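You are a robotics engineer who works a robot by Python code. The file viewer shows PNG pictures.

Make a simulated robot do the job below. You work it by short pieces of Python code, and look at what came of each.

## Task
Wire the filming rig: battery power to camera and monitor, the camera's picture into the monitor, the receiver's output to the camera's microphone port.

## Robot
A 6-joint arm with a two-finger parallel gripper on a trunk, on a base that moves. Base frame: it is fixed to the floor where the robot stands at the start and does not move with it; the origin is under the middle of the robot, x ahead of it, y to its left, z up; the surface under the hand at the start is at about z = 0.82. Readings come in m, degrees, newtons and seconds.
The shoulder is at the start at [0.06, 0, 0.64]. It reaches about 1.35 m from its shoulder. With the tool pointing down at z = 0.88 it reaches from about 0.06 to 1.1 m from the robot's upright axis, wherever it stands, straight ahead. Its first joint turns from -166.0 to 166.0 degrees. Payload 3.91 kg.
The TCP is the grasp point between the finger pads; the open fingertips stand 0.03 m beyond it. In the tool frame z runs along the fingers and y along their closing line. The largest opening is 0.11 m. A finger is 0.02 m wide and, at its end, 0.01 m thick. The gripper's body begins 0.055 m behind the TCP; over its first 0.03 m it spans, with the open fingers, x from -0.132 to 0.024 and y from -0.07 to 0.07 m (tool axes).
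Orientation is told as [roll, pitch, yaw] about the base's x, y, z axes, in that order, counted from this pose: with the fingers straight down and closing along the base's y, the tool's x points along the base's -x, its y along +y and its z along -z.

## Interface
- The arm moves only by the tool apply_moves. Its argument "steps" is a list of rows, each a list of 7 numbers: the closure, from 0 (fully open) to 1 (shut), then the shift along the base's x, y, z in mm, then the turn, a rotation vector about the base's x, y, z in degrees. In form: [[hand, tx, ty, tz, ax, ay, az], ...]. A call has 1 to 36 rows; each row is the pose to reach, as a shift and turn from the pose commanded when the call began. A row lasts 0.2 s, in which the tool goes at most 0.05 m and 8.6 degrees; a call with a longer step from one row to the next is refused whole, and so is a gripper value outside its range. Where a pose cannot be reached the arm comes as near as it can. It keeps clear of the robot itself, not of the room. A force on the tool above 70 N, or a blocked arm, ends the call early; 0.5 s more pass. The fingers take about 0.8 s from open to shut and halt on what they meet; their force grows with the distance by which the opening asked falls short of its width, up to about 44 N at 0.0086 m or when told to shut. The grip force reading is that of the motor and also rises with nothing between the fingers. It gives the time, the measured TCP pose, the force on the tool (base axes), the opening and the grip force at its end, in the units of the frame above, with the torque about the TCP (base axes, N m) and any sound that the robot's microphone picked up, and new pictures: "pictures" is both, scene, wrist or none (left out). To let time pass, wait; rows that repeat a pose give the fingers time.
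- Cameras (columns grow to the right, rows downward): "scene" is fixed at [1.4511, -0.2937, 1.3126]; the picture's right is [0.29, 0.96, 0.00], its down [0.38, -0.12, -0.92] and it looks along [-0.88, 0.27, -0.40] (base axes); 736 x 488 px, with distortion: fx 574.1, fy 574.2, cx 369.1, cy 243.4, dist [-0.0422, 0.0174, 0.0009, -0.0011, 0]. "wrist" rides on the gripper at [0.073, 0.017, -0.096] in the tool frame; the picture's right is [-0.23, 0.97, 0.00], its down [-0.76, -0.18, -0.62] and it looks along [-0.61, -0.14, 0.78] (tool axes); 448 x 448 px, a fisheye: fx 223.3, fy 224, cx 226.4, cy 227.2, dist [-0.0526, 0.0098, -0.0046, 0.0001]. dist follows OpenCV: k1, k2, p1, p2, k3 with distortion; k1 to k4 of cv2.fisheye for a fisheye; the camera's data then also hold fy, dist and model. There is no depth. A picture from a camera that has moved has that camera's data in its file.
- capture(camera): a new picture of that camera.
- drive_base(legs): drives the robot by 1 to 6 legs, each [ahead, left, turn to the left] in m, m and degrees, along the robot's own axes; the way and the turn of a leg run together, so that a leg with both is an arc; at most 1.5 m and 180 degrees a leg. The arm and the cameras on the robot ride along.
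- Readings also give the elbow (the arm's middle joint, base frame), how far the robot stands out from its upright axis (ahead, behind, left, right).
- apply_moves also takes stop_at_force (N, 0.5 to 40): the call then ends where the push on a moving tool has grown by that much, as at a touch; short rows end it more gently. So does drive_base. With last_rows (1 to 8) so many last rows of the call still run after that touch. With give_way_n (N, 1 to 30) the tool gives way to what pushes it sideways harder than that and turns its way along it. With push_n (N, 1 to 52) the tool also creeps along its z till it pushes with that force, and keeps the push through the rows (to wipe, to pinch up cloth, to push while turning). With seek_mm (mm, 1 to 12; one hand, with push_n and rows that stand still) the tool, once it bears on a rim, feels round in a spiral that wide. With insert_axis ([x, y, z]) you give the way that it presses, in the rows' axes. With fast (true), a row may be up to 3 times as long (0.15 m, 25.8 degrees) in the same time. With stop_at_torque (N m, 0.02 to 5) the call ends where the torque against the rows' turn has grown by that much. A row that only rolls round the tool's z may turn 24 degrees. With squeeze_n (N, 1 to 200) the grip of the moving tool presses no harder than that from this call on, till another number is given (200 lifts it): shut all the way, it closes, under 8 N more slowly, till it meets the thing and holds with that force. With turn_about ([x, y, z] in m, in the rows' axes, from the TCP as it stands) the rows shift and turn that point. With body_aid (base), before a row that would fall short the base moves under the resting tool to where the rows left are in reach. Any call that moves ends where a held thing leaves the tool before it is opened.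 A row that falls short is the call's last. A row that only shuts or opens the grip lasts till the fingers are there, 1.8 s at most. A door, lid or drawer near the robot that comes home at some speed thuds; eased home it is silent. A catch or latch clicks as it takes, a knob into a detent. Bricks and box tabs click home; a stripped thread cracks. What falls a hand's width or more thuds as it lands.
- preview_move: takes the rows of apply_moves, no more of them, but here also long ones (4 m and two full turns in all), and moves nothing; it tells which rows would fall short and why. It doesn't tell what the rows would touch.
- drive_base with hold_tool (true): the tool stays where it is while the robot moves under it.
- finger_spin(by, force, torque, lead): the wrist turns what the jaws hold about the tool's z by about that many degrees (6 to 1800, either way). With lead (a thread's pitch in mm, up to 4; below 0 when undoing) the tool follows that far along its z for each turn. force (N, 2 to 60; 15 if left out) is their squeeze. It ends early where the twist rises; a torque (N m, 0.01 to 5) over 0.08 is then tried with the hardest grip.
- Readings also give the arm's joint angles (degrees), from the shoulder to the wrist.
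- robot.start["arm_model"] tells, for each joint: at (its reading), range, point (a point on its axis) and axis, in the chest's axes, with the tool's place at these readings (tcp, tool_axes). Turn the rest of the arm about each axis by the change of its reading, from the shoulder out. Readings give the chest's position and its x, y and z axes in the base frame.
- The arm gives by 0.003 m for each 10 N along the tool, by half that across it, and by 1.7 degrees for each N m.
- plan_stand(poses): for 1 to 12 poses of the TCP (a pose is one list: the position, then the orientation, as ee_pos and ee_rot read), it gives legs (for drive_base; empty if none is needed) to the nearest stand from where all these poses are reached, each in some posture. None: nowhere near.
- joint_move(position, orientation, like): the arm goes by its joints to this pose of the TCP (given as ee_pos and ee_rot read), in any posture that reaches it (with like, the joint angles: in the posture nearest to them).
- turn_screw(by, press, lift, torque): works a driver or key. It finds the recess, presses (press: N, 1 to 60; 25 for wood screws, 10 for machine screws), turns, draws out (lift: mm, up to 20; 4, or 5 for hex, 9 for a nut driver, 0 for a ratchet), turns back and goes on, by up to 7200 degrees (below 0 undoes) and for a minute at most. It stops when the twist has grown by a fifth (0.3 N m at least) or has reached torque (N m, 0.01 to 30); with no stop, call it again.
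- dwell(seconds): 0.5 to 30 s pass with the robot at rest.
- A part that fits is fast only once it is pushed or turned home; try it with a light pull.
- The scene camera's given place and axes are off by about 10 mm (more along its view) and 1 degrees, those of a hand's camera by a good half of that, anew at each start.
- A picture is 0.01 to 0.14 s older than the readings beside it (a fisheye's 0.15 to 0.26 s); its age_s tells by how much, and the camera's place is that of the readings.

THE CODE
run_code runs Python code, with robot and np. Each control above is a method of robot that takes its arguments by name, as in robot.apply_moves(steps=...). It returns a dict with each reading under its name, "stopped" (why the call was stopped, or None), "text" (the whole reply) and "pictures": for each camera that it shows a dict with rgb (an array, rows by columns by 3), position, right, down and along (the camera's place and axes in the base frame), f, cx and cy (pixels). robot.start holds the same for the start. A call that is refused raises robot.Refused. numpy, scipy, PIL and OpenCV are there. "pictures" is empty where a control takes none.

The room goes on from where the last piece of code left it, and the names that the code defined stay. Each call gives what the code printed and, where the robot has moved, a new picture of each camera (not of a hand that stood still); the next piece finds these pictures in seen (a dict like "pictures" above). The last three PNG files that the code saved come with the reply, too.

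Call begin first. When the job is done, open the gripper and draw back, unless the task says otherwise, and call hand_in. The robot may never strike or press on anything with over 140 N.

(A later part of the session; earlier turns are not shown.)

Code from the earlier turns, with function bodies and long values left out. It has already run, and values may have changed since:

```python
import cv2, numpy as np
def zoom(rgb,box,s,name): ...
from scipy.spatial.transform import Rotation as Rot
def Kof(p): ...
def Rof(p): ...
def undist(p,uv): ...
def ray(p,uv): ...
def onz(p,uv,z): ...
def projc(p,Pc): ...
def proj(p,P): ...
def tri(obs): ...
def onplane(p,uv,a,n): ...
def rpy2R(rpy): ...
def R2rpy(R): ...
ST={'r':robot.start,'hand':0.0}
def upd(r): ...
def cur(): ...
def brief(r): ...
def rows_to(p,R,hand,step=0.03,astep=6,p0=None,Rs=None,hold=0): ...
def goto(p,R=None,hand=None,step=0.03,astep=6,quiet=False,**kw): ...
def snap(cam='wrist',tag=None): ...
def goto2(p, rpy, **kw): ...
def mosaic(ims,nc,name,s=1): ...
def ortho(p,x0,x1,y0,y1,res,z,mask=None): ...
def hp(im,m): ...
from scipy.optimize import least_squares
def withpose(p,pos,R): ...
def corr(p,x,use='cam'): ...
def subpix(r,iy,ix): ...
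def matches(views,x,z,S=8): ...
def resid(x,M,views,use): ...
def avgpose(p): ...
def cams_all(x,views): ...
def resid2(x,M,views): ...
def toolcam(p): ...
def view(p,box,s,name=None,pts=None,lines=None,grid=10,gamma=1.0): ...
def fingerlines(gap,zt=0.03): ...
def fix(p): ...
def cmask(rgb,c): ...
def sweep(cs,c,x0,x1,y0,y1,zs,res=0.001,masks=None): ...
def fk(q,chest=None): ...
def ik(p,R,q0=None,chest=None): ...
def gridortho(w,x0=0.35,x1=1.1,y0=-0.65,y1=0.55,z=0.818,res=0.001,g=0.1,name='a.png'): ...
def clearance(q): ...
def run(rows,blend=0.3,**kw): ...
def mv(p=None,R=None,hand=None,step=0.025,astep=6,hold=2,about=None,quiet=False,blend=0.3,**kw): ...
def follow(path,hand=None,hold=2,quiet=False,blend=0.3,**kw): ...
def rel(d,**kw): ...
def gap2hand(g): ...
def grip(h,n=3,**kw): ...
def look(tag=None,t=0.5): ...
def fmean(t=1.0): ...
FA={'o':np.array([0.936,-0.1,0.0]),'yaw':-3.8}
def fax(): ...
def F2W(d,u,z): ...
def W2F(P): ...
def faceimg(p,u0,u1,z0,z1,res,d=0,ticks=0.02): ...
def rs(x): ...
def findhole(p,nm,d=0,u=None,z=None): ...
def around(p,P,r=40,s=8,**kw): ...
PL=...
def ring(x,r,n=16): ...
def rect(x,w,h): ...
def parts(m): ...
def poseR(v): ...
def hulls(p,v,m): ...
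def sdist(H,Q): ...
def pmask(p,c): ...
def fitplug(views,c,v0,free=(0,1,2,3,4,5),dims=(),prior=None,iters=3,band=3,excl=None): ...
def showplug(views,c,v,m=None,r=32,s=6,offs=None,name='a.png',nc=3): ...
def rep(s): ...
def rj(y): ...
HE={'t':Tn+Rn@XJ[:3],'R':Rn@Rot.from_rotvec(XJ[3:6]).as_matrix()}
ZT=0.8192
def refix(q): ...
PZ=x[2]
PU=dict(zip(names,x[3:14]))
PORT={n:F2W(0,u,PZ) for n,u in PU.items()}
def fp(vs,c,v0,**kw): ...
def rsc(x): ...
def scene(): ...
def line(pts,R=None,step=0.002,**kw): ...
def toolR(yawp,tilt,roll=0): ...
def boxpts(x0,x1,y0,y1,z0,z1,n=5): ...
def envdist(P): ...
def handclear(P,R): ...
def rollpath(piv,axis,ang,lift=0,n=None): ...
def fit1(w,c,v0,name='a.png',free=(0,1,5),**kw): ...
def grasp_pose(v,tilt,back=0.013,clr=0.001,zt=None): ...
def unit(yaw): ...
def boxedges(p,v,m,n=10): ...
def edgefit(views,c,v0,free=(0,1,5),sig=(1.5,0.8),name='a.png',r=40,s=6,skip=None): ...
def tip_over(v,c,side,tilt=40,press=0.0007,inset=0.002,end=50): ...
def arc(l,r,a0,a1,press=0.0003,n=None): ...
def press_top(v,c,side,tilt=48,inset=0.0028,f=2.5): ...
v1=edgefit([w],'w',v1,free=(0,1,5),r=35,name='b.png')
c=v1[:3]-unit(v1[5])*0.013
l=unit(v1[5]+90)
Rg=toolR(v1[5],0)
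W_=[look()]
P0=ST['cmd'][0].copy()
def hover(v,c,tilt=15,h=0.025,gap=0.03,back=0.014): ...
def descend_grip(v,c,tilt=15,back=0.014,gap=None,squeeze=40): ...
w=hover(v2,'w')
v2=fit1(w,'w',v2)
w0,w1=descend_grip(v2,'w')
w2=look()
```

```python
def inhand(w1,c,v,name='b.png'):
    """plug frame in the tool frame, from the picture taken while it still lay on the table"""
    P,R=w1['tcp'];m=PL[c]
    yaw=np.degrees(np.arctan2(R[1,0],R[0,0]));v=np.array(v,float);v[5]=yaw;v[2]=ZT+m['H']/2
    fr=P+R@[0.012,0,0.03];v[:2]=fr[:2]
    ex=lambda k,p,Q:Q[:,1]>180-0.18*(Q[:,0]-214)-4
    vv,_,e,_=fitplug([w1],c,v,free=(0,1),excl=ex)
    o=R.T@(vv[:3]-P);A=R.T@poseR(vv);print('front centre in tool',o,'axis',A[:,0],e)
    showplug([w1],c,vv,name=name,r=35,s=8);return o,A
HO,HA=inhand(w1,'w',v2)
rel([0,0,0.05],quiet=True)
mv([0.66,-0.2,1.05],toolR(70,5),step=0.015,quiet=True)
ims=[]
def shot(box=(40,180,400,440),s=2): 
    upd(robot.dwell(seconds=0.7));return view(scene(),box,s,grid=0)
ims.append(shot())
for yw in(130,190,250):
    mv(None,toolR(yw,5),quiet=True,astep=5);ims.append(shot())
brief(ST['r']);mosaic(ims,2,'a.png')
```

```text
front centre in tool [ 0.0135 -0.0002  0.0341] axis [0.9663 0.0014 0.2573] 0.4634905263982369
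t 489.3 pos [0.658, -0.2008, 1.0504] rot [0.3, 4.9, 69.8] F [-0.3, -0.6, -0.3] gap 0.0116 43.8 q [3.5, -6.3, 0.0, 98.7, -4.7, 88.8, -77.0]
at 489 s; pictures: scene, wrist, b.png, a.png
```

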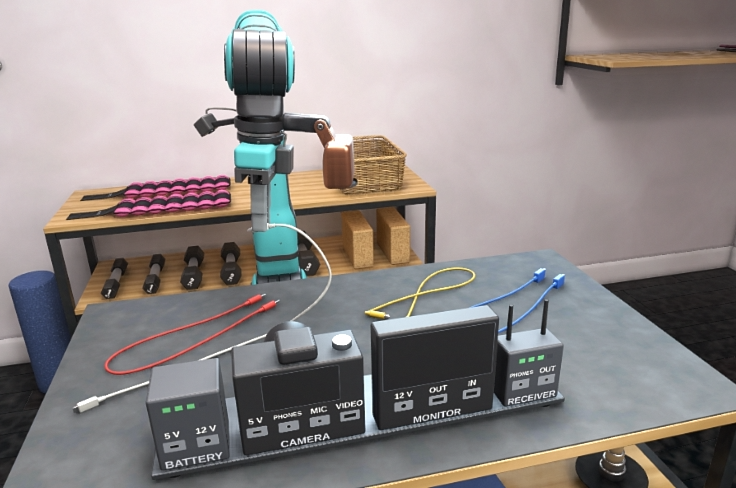

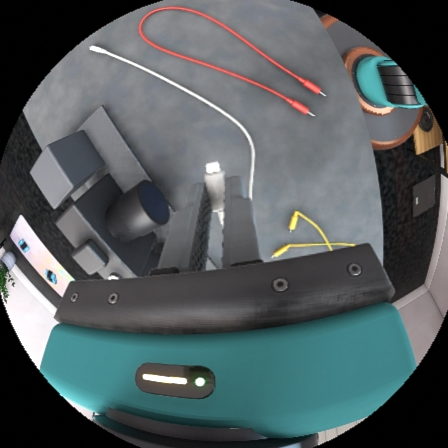

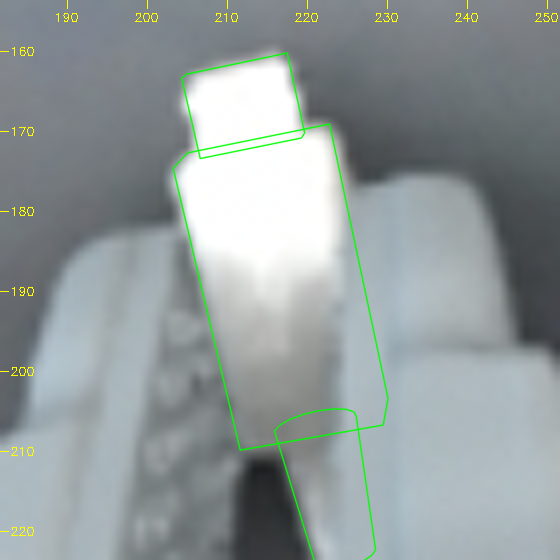

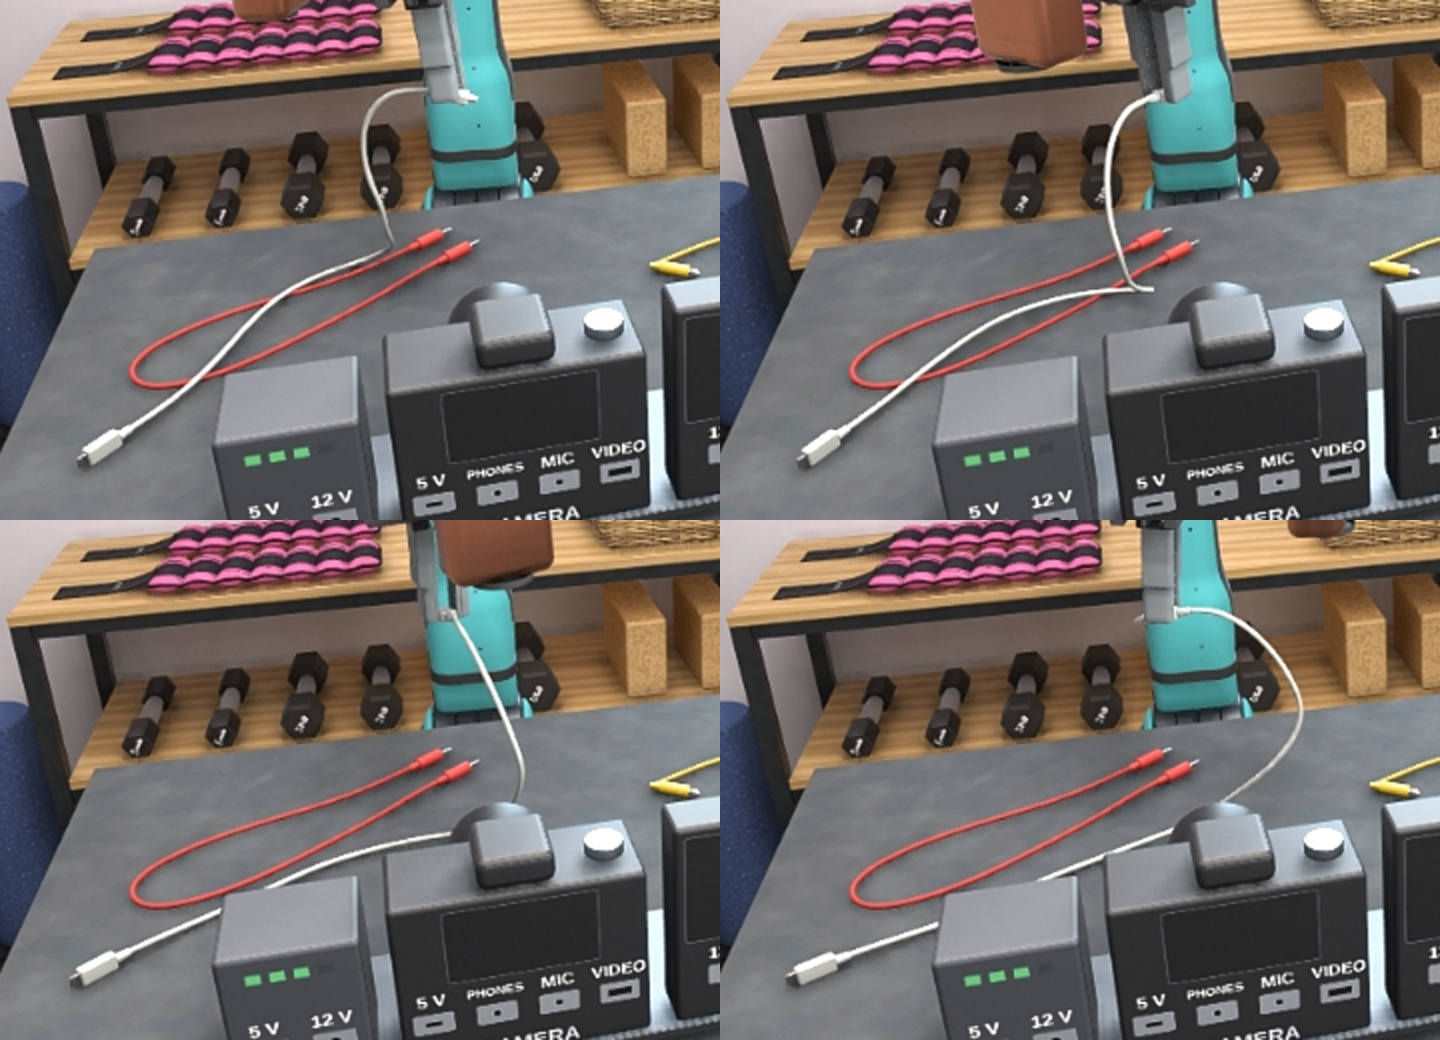

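```python
ims=[]
def shot1():
    upd(robot.dwell(seconds=0.7));s=scene();return np.hstack([view(s,(40,100,400,440),1.5,grid=0),cv2.resize(view(s,(60,340,180,425),6,grid=0),(720,510))])
mv([0.66,-0.17,1.12],toolR(250,0),step=0.015,quiet=True)
mv(None,toolR(335,0),quiet=True,astep=5);ims.append(shot1())
mv(None,toolR(200,0),quiet=True,astep=6);mv(None,toolR(100,0),quiet=True,astep=6);ims.append(shot1())
mv(None,toolR(12,0),quiet=True,astep=5);ims.append(shot1())
brief(ST['r']);mosaic(ims,1,'a.png')
```

```text
t 512.1 pos [0.6595, -0.1697, 1.1211] rot [0.0, -0.1, -168.0] F [-0.4, 0.3, -0.1] gap 0.0116 43.8 q [2.0, -6.3, 0.0, 91.3, -0.1, 94.9, 162.2]
at 512 s; pictures: scene, wrist, a.png
```

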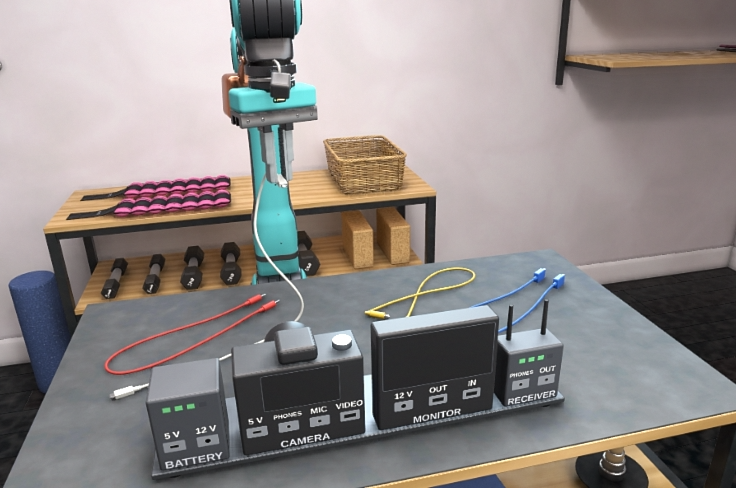

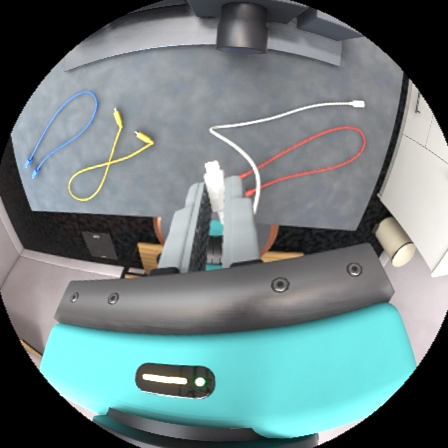

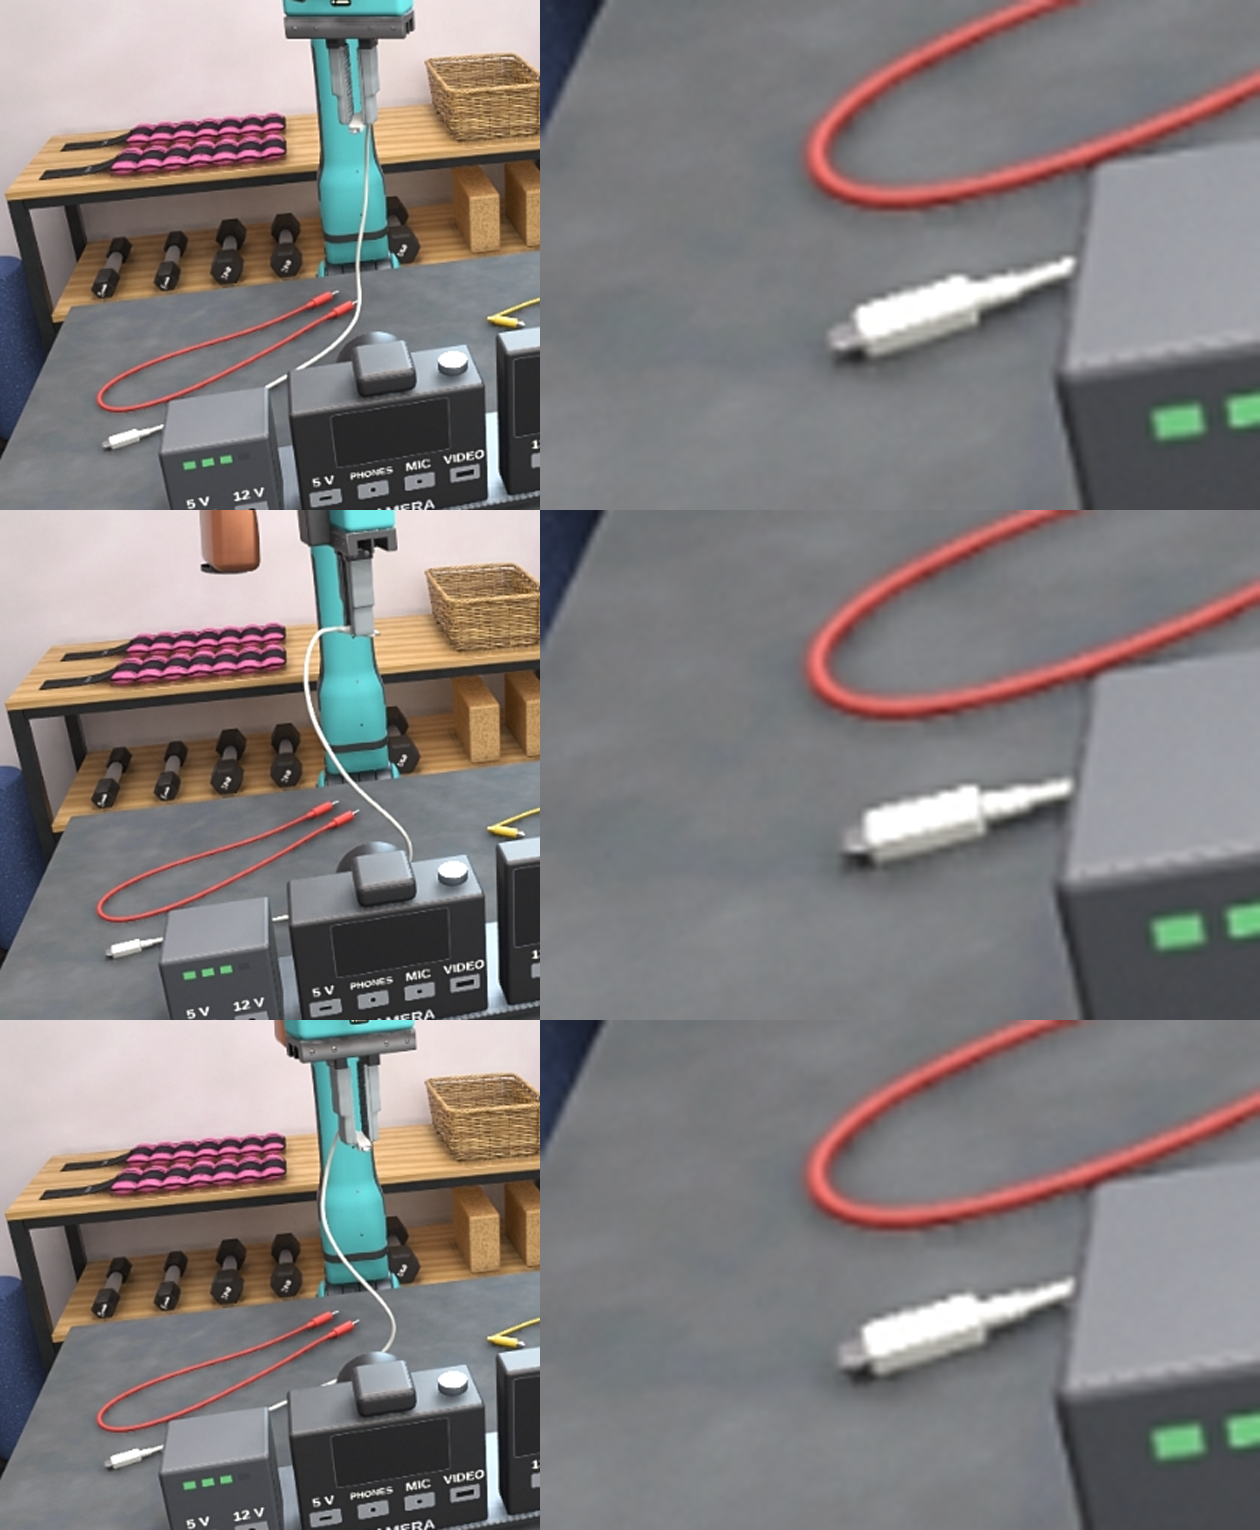

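```python
ims=[]
def shot2(box=(0,100,420,488),s=1.7):
    upd(robot.dwell(seconds=0.5));return view(scene(),box,s,grid=0)
mv([0.72,-0.29,1.16],toolR(15,0),step=0.015,quiet=True);ims.append(shot2())
mv([0.88,-0.35,1.10],toolR(40,0),step=0.015,quiet=True);ims.append(shot2())
mv([1.00,-0.38,1.03],toolR(90,0),step=0.015,quiet=True);ims.append(shot2())
mv([1.00,-0.36,0.97],toolR(176.2,10),step=0.015);ims.append(shot2())
mosaic(ims,2,'a.png')
```

```text
t 526.5 pos [0.9983, -0.3592, 0.9702] rot [0.3, 10.2, -3.9] F [0.1, 0.3, 0.1] gap 0.0116 44.2 q [11.6, 35.4, 0.0, 50.8, -1.8, 103.4, -11.8]
at 527 s; pictures: scene, wrist, a.png
```

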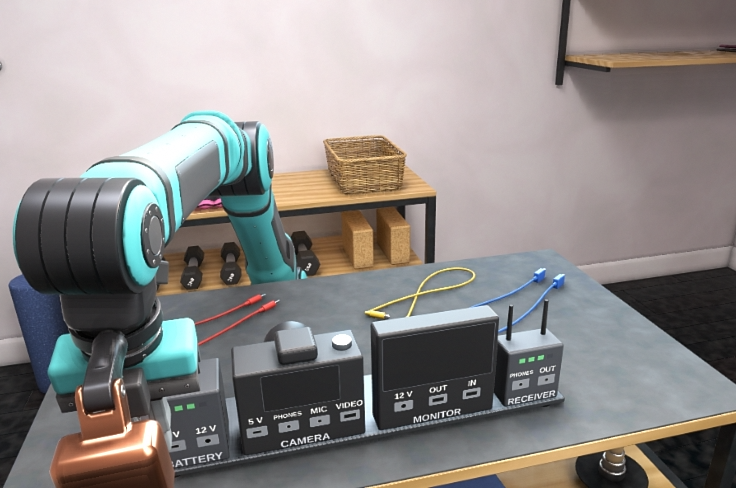

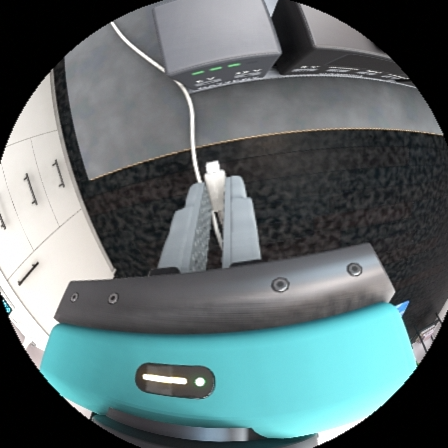

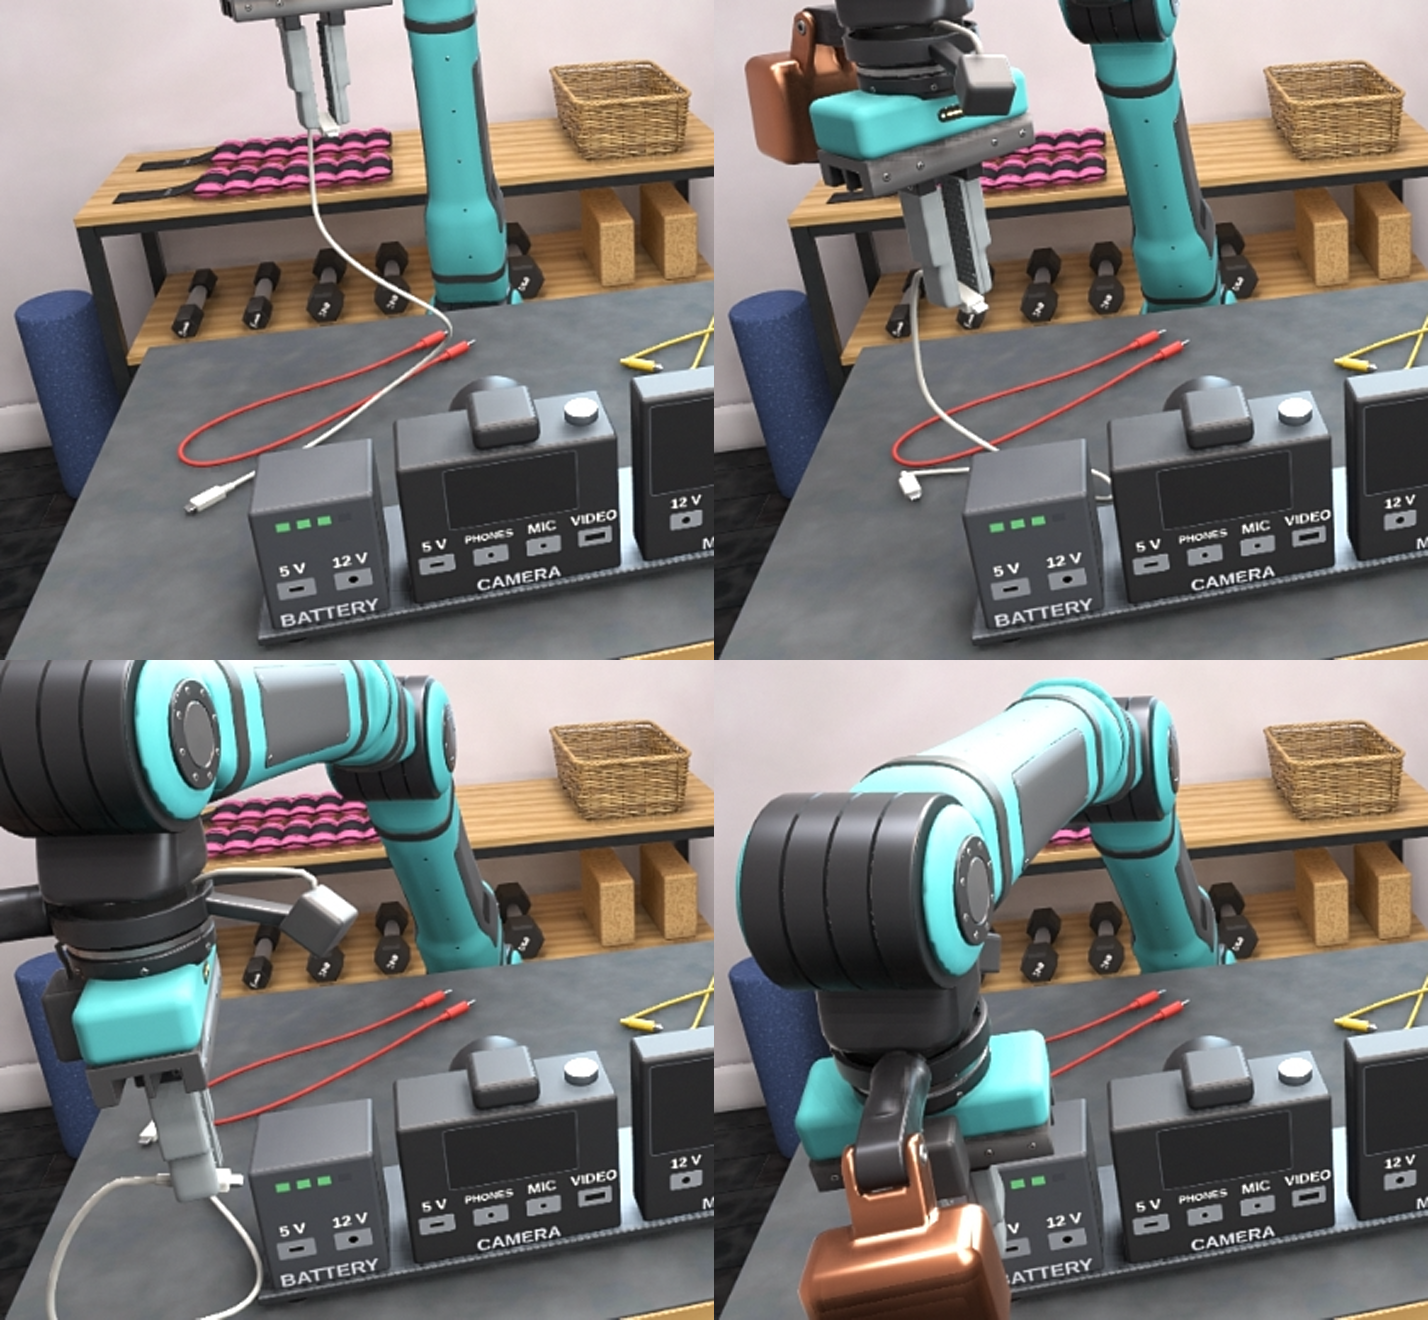

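```python
def set_held(c,o,A):
    global TIP,RINS,HC
    HC=c;TIP=o+A[:,0]*PL[c]['l'];TIP[1]=0
    tilt=np.degrees(np.arctan2(A[2,0],A[0,0]));RINS=rpy2R([0,tilt,FA['yaw']]);print('TIP',TIP,'tilt',tilt)
set_held('w',HO,HA)
def tipat(nm,d,du=0,dz=0,**kw): return mv(F2W(d,PU[nm]+du,PZ+dz),RINS,about=TIP,**kw)
def tipnow(w): P,R=w['tcp'];return W2F(P+R@TIP)
def portview(w,nm,name=None):
    h,sc_=findhole(w,nm);t=tipnow(w)
    print('port seen at du %.2f dz %.2f score %.2f | tip d %.2f du %.2f dz %.2f | tip-port lateral %.2f'%(((h[0]-PU[nm])*1000,(h[1]-PZ)*1000,sc_,t[0]*1000,(t[1]-PU[nm])*1000,(t[2]-PZ)*1000,(t[1]-h[0])*1000) if h else (0,0,0,t[0]*1000,(t[1]-PU[nm])*1000,(t[2]-PZ)*1000,0)))
    return h,t
tipat('b5',0.07,0,0.03,step=0.012,quiet=True);tipat('b5',0.07,step=0.008,blend=0.5);wa=look();portview(wa,'b5')
tipat('b5',0.05,step=0.008,blend=0.4);wb=look();portview(wb,'b5')
mosaic([view(p,(150,70,290,210),5) for p in(wa,wb)],2,'a.png')
mosaic([faceimg(p,PU['b5']-0.025,PU['b5']+0.06,PZ-0.025,PZ+0.025,0.00012,ticks=0.01) for p in(wa,wb)],2,'b.png')
```

```text
TIP [0.02   0.     0.0358] tilt 14.91091223200851
t 529.6 pos [1.0058, -0.3587, 0.8933] rot [0.0, 14.9, -4.0] F [0.8, 0.3, -0.6] gap 0.0116 43.8 q [11.1, 37.7, 0.0, 55.4, -2.9, 101.2, -11.1]  
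port seen at du 0.13 dz 0.54 score 0.95 | tip d 69.90 du -0.83 dz -1.56 | tip-port lateral -0.96
t 531.3 pos [0.9881, -0.3558, 0.8925] rot [0.1, 14.9, -3.4] F [0.4, 0.4, -0.3] gap 0.0116 44.0 q [11.2, 35.2, 0.0, 59.6, -3.0, 99.4, -11.7]  
port seen at du -0.87 dz -1.87 score 0.90 | tip d 51.71 du -0.18 dz -1.31 | tip-port lateral 0.69
at 532 s; pictures: scene, wrist, a.png, b.png
```

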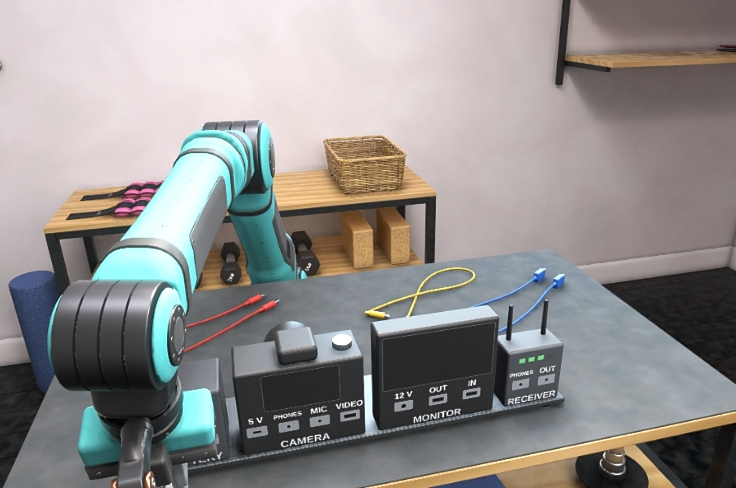

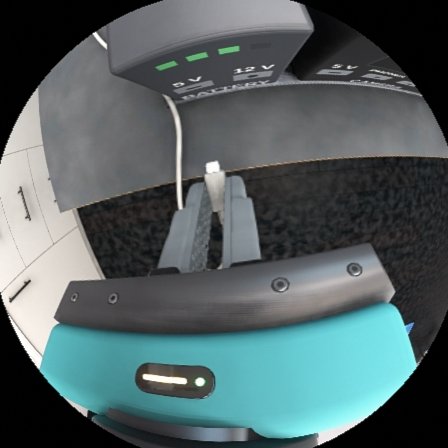

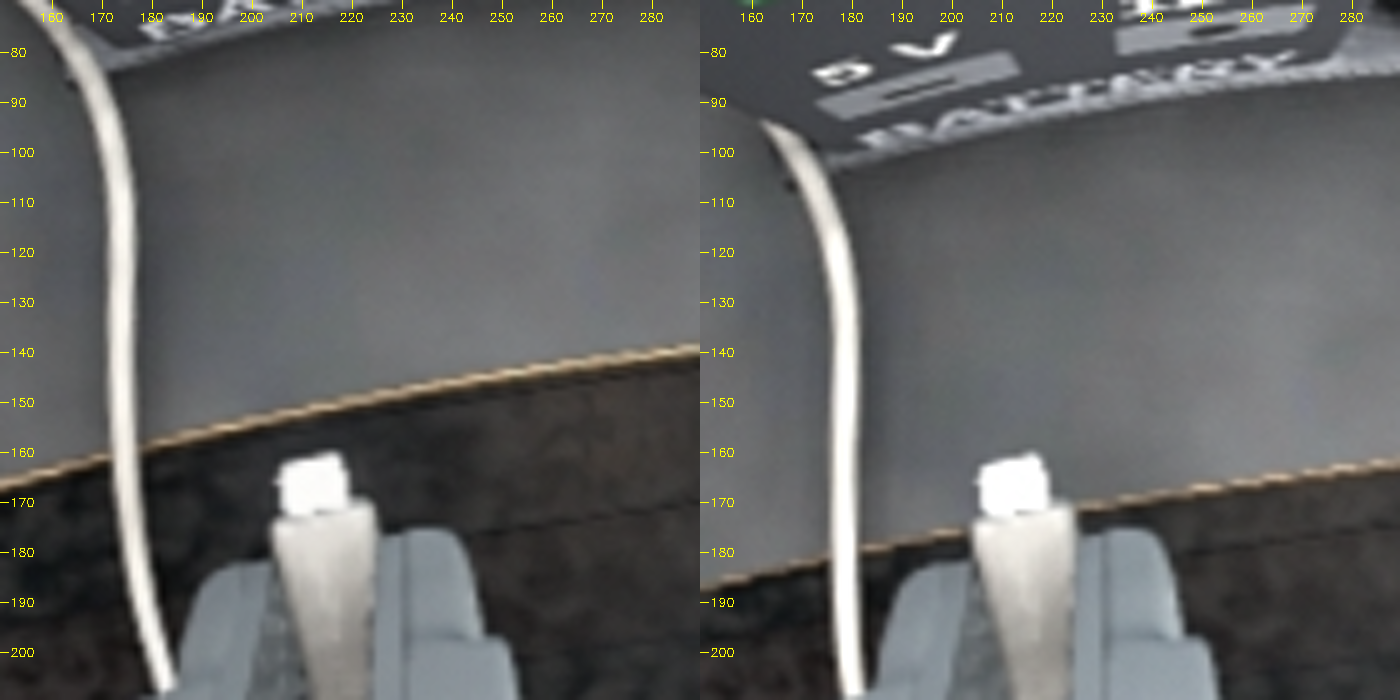

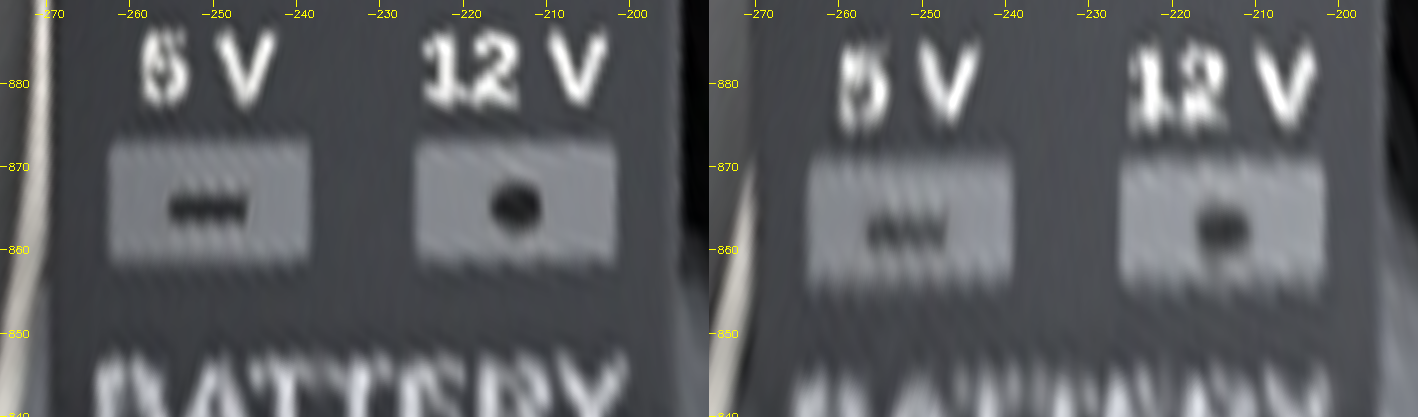

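```python
def survey(nm,ds=((0.075,0),(0.065,0.004),(0.055,-0.004),(0.045,0)),nb=None):
    nb=nb or sorted(PU,key=lambda k:abs(PU[k]-PU[nm]))[:4];D=[]
    for d,du in ds:
        tipat(nm,d,du,step=0.006,blend=0,quiet=True,hold=3);w=look();D.append((w,ST['cmd']))
    return solve_port(nm,D,nb),D
def solve_port(nm,D,nb):
    dR=Rot.from_matrix([w['tcp'][1]@c[1].T for w,c in D]).mean()
    dP=np.array([w['tcp'][0]-c[0] for w,c in D]);print('kin: true-cmd',np.round(W2F(FA['o']+dP.mean(0))*1000,2),'sd',np.round(dP.std(0)*1000,2),'rot',np.round(dR.as_rotvec(degrees=True),2))
    O=[]
    for k,(w,c) in enumerate(D):
        for n in nb:
            uv=proj(w,PORT[n])
            if np.hypot(*(uv-[226,227]))>212: continue
            h,sc_=findhole(w,n)
            if sc_>0.87: O.append((k,n,proj(w,F2W(0,*h))))
    n_,u_=fax()
    def f(x,prior=True):
        off=n_*x[0]+u_*x[1]+[0,0,x[2]];Q=Rot.from_rotvec(x[3:6]).as_matrix()@dR.as_matrix();E=x[6:].reshape(-1,3);o=[]
        for k,n,uv in O:
            w,(P,R)=D[k];R=Q@R;q=withpose(w,P+off+E[k]+R@HE['t'],R@HE['R']);o.append((proj(q,PORT[n])-uv)/0.2)
        if prior: o.append((x[:3]-W2F(FA['o']+dP.mean(0)))/0.0006)
        return np.r_[np.concatenate(o),x[3:6]/np.radians(0.1),E.ravel()/0.00015]
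    x0=np.zeros(6+3*len(D))
    for pr in(False,True):
        s=least_squares(f,x0,args=(pr,),x_scale=0.001,loss='soft_l1');x=s.x;sd=np.sqrt(np.diag(np.linalg.pinv(s.jac.T@s.jac)))
        Q=Rot.from_rotvec(x[3:6]).as_matrix()@dR.as_matrix()
        e=x[:3]+W2F(FA['o']+(Q@RINS-RINS)@TIP)
        print('prior' if pr else 'vision',len(O),'tip true-cmd (d,u,z) mm',np.round(e*1000,2),'sd',np.round(sd[:3]*1000,2),'res',np.round(np.abs(s.fun).max(),1))
    return e,Q
(E,Q),D=survey('b5')
```

```text
kin: true-cmd [ 1.12  1.1  -0.4 ] sd [0.21 0.73 0.18] rot [ 0.05 -0.02  0.43]
vision 13 tip true-cmd (d,u,z) mm [ 0.45  0.77 -0.81] sd [0.15 0.16 0.27] res 1.9
prior 13 tip true-cmd (d,u,z) mm [ 0.49  0.78 -0.75] sd [0.15 0.15 0.25] res 2.1
at 539 s; pictures: scene, wrist
```

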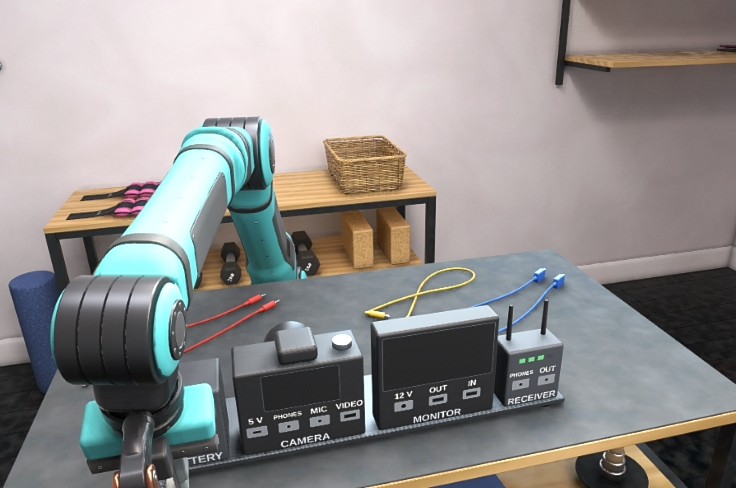

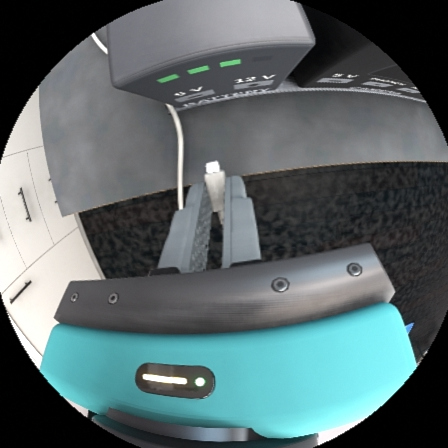

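```python
def correct(E,Q):
    P,R=ST['cmd'];n_,u_=fax();t=P+R@TIP+n_*E[0]+u_*E[1]+[0,0,E[2]];R=Q@R;ST['cmd']=(t-R@TIP,R)
def Ff(F): n_,u_=fax();return np.array([F@n_,F@u_,F[2]])
def creep(nm,ds,du=0,dz=0,lim=6,F0=None):
    if F0 is None: F0=fmean(1.0)
    for d in ds:
        r=tipat(nm,d,du,dz,step=0.001,blend=0,quiet=True,hold=1);txt=r['text'];F=Ff(fmean(0.6)-F0);P,R=cur();t=W2F(P+R@TIP)
        snd=[l for l in (txt+'\n'+ST['r']['text']).split('\n') if 'sound' in l or 'click' in l or 'heard' in l]
        print('cmd d %.1f | meas d %.1f du %.1f dz %.1f | F'%(d*1000,t[0]*1000,(t[1]-PU[nm])*1000,(t[2]-PZ)*1000),np.round(F,1),np.round(ST['r']['wrist_torque'],2),snd)
        if np.linalg.norm(F)>lim or r['stopped']: break
    return F0
correct(E,Q)
tipat('b5',0.015,step=0.006,blend=0,quiet=True);wa=look()
tipat('b5',0.003,step=0.003,blend=0,quiet=True)
F0=creep('b5',np.arange(0.002,-0.0071,-0.001),lim=7);wb=look()
mosaic([view(p,(160,120,270,220),6) for p in(wa,wb)],2,'a.png')
```

```text
cmd d 2.0 | meas d 1.1 du -0.3 dz 1.6 | F [0.3 0.1 1.1] [0.   0.01 0.  ] []
cmd d 1.0 | meas d -0.1 du -1.4 dz 0.1 | F [ 0.8 -1.1 -1.5] [-0.02 -0.09  0.04] []
cmd d 0.0 | meas d -0.7 du 0.2 dz 0.1 | F [ 3.4 -0.8 -1.4] [-0.02 -0.12  0.  ] []
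cmd d -1.0 | meas d -0.9 du 0.3 dz 0.1 | F [ 4.2  0.8 -1.2] [ 0.01 -0.17  0.05] []
cmd d -2.0 | meas d -1.2 du 0.2 dz 1.0 | F [ 6.3 -0.3  0.3] [ 0.   -0.2   0.01] []
cmd d -3.0 | meas d -1.4 du 0.1 dz 1.0 | F [ 7.1 -0.  -0.7] [-0.01 -0.22  0.01] []
at 552 s; pictures: scene, wrist, a.png
```

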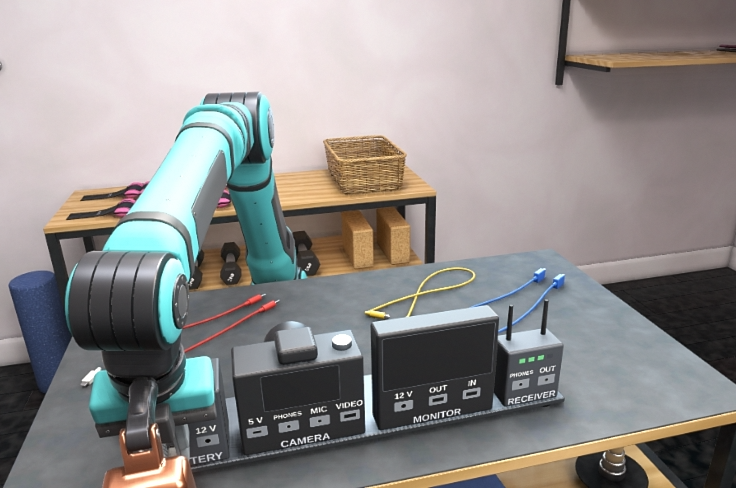

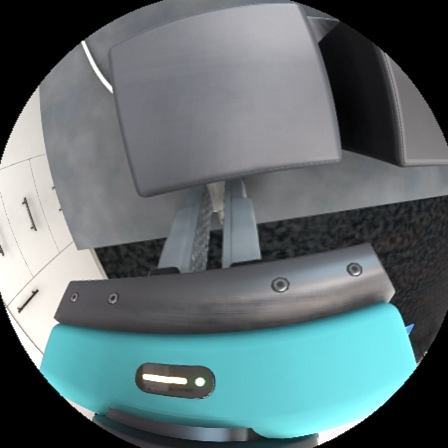

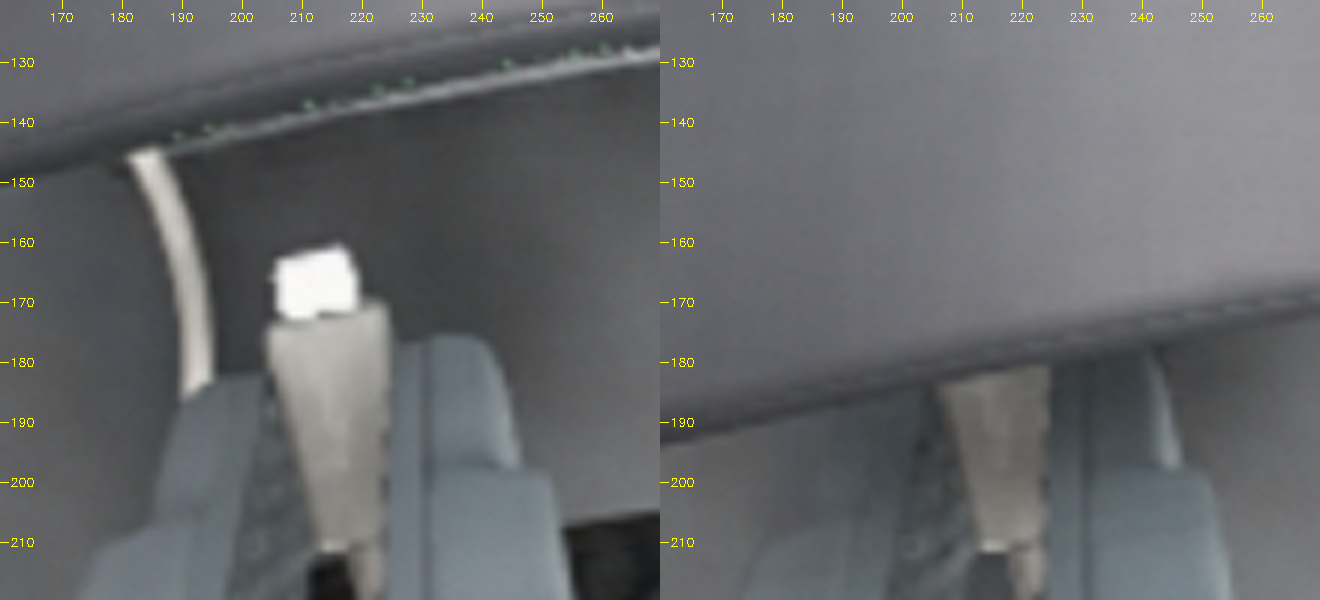

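```python
def probe(nm,d,offs,F0):
    for du,dz in offs:
        r=tipat(nm,d,du/1000,dz/1000,step=0.0005,blend=0,quiet=True,hold=1);txt=r['text'];F=Ff(fmean(1.0)-F0);w=fix(snap());t=tipnow(w)
        snd=[l for l in (txt+'\n'+ST['r']['text']).split('\n') if 'sound' in l or 'click' in l or 'heard' in l]
        print('cmd du %.1f dz %.1f | meas d %.1f du %.1f dz %.1f | F'%(du,dz,t[0]*1000,(t[1]-PU[nm])*1000,(t[2]-PZ)*1000),np.round(F,1),np.round(ST['r']['wrist_torque'],2),snd)
probe('b5',-0.002,[(0,0),(0,-0.7),(0,-1.4),(0,-2.0),(0,-0.7),(0,0.7),(0,1.4),(0,2.0),(0,0),(1,0),(2,0),(-1,0),(-2,0),(0,0)],F0)
```

```text
cmd du 0.0 dz 0.0 | meas d -1.1 du 0.1 dz 0.5 | F [ 7.3 -0.3  0.2] [-0.01 -0.25  0.01] []
cmd du 0.0 dz -0.7 | meas d -1.1 du 0.1 dz 0.5 | F [ 7.5  0.  -1.5] [-0.03 -0.24 -0.03] []
cmd du 0.0 dz -1.4 | meas d -1.5 du -0.6 dz 0.6 | F [3.8 0.4 2.6] [-0.01 -0.02 -0.03] []
cmd du 0.0 dz -2.0 | meas d -1.5 du -0.6 dz 0.6 | F [5.4 1.6 3.3] [ 0.   -0.01 -0.03] []
cmd du 0.0 dz -0.7 | meas d -1.4 du -0.5 dz 0.7 | F [ 6.9 -1.6  2.5] [-0.03 -0.21  0.  ] []
cmd du 0.0 dz 0.7 | meas d -1.8 du -0.3 dz 0.4 | F [ 7.7  0.3 -2.1] [-0.03 -0.31  0.01] []
cmd du 0.0 dz 1.4 | meas d -1.9 du -0.3 dz 0.2 | F [ 3.8  1.2 -5.6] [-0.01 -0.3  -0.03] []
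cmd du 0.0 dz 2.0 | meas d -1.9 du -0.3 dz 0.2 | F [ 3.8 -0.2 -7.4] [-0.03 -0.3   0.04] []
cmd du 0.0 dz 0.0 | meas d -1.6 du 0.3 dz 1.1 | F [ 2.6 -2.  -2.9] [-0.1  -0.21  0.08] []
cmd du 1.0 dz 0.0 | meas d -1.6 du 0.3 dz 1.1 | F [ 3.6 -2.1 -3. ] [-0.08 -0.16  0.08] []
cmd du 2.0 dz 0.0 | meas d -2.0 du -0.7 dz 0.7 | F [ 6.8 -5.8  0.1] [-0.16 -0.23  0.14] []
cmd du -1.0 dz 0.0 | meas d -1.4 du 0.4 dz 1.1 | F [2.1 3.7 0. ] [ 0.1  -0.14 -0.12] []
cmd du -2.0 dz 0.0 | meas d -1.4 du 0.4 dz 1.2 | F [ 2.3  6.2 -0.9] [ 0.16 -0.14 -0.18] []
cmd du 0.0 dz 0.0 | meas d -1.5 du -0.5 dz 0.4 | F [ 4.1  0.5 -2.4] [-0.02 -0.22 -0.03] []
at 579 s; pictures: scene, wrist
```

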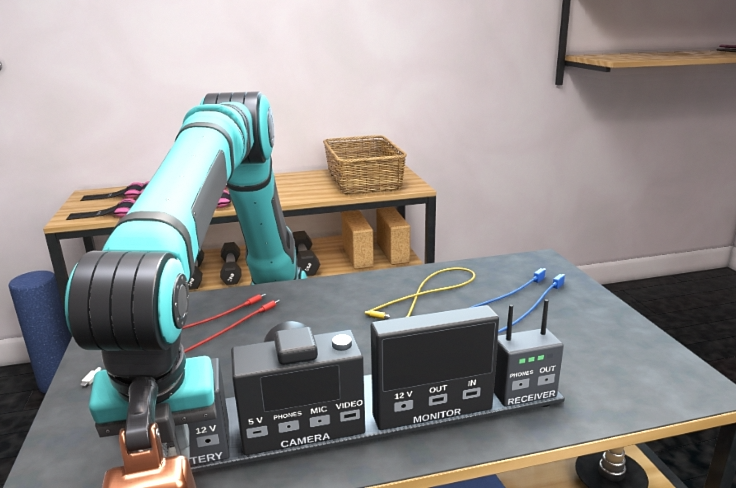

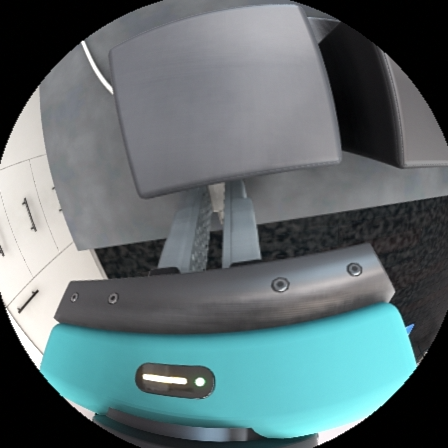

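```python
sA=scene()
creep('b5',np.arange(-0.003,-0.0141,-0.001),dz=-0.0006,lim=20,F0=F0);print(ST['r']['text'])
```

```text
cmd d -3.0 | meas d -1.9 du -0.5 dz 1.4 | F [ 4.3  0.8 -0.3] [ 0.08 -0.2  -0.06] []
cmd d -4.0 | meas d -1.9 du -0.5 dz 1.4 | F [ 7.5 -0.1 -0.4] [-0.01 -0.28 -0.04] []
cmd d -5.0 | meas d -2.1 du -0.2 dz 0.5 | F [11.2  0.1 -3. ] [ 0.   -0.38  0.01] []
cmd d -6.0 | meas d -4.8 du -0.8 dz 0.3 | F [ 8.5 -0.8  0.3] [-0.05 -0.29  0.04] []
cmd d -7.0 | meas d -5.3 du -0.0 dz -0.5 | F [ 9.6 -2.4  0.3] [-0.07 -0.31  0.07] ['heard: snap']
cmd d -8.0 | meas d -7.2 du -0.5 dz -0.0 | F [ 9.5 -0.7  1.1] [-0.02 -0.28 -0.04] []
cmd d -9.0 | meas d -7.2 du -0.3 dz -0.0 | F [13.3 -0.5 -2.6] [-0.08 -0.43 -0.01] []
cmd d -10.0 | meas d -7.2 du -0.4 dz 0.0 | F [17.2 -1.5  0.2] [-0.1 -0.5  0. ] []
cmd d -11.0 | meas d -7.3 du -0.4 dz -0.0 | F [21.6 -2.5  0.2] [-0.12 -0.63  0.05] []
clock: 590.5
ee_pos: [0.9292, -0.3515, 0.8949]
ee_rot: [-0.5, 13.8, -4.0]
force: [21.2, -3.9, -0.9]
mean force: [20.44, -3.61, -1.66]
wrist_torque: [-0.12, -0.63, 0.05]
finger_gap: 0.0116
finger_force: 44.2
joint angles: [12.0, 28.0, 0.0, 71.1, -3.2, 93.9, -11.7]
elbow: [0.4451, -0.2046, 1.1408]
robot x, y, heading: [0.076, -0.1134, -4.0]
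stands out: [1.016, 0.304, 0.305, 0.305]
chest position: [0.1412, -0.117, 0.6384]
chest axes: [[0.9978, -0.0664, -0.0069], [0.0664, 0.9978, 0.0011], [0.0068, -0.0016, 1.0]]
at 591 s; pictures: scene, wrist
```

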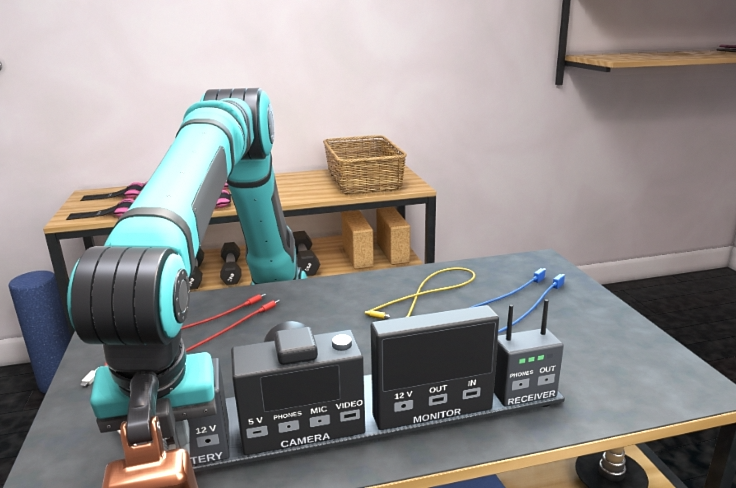

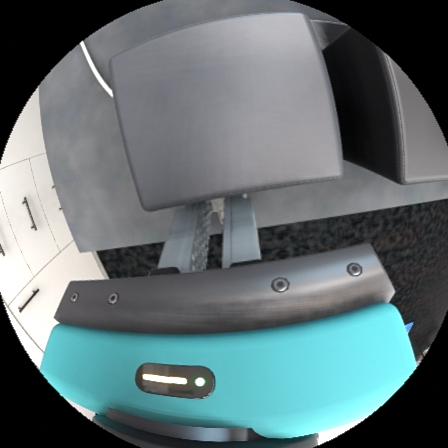

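```python
creep('b5',[-0.008,-0.0065,-0.0055,-0.005],dz=-0.0004,lim=30,F0=F0)
creep('b5',[-0.0062],dz=-0.0004,lim=30,F0=F0)
def release(gap):
    grip(gap2hand(gap),n=4);P,R=ST['cmd'];n_,u_=fax()
    mv(P+[0,0,0.022]+n_*0.008,step=0.005,blend=0,quiet=True);mv(P+[0,0,0.05]+n_*0.06,step=0.012,quiet=True);return look()
w=release(0.02)
view(w,(130,20,310,200),6,'a.png');
```

```text
cmd d -8.0 | meas d -7.3 du -0.4 dz -0.0 | F [ 7.5  1.  -1.8] [-0.02 -0.28  0.01] []
cmd d -6.5 | meas d -7.3 du -0.4 dz 0.0 | F [ 4.3 -0.7 -2.6] [-0.02 -0.17 -0.01] []
cmd d -5.5 | meas d -7.4 du -0.4 dz 0.1 | F [-1.4 -1.1 -3. ] [ 0.   -0.08 -0.01] []
cmd d -5.0 | meas d -7.4 du -0.4 dz 0.1 | F [-0.6 -2.4 -4.5] [-0.06 -0.05 -0.02] []
cmd d -6.2 | meas d -7.3 du -0.4 dz 0.1 | F [ 2.5 -6.1 -0.6] [-0.14 -0.12  0.09] []
t 599.4 pos [0.93, -0.3518, 0.8946] rot [-0.5, 15.0, -4.0] F [-0.6, 0.7, 0.4] gap 0.0199 0.1 q [11.9, 28.7, 0.0, 70.2, -3.6, 95.3, -11.8]
at 603 s; pictures: scene, wrist, a.png
```

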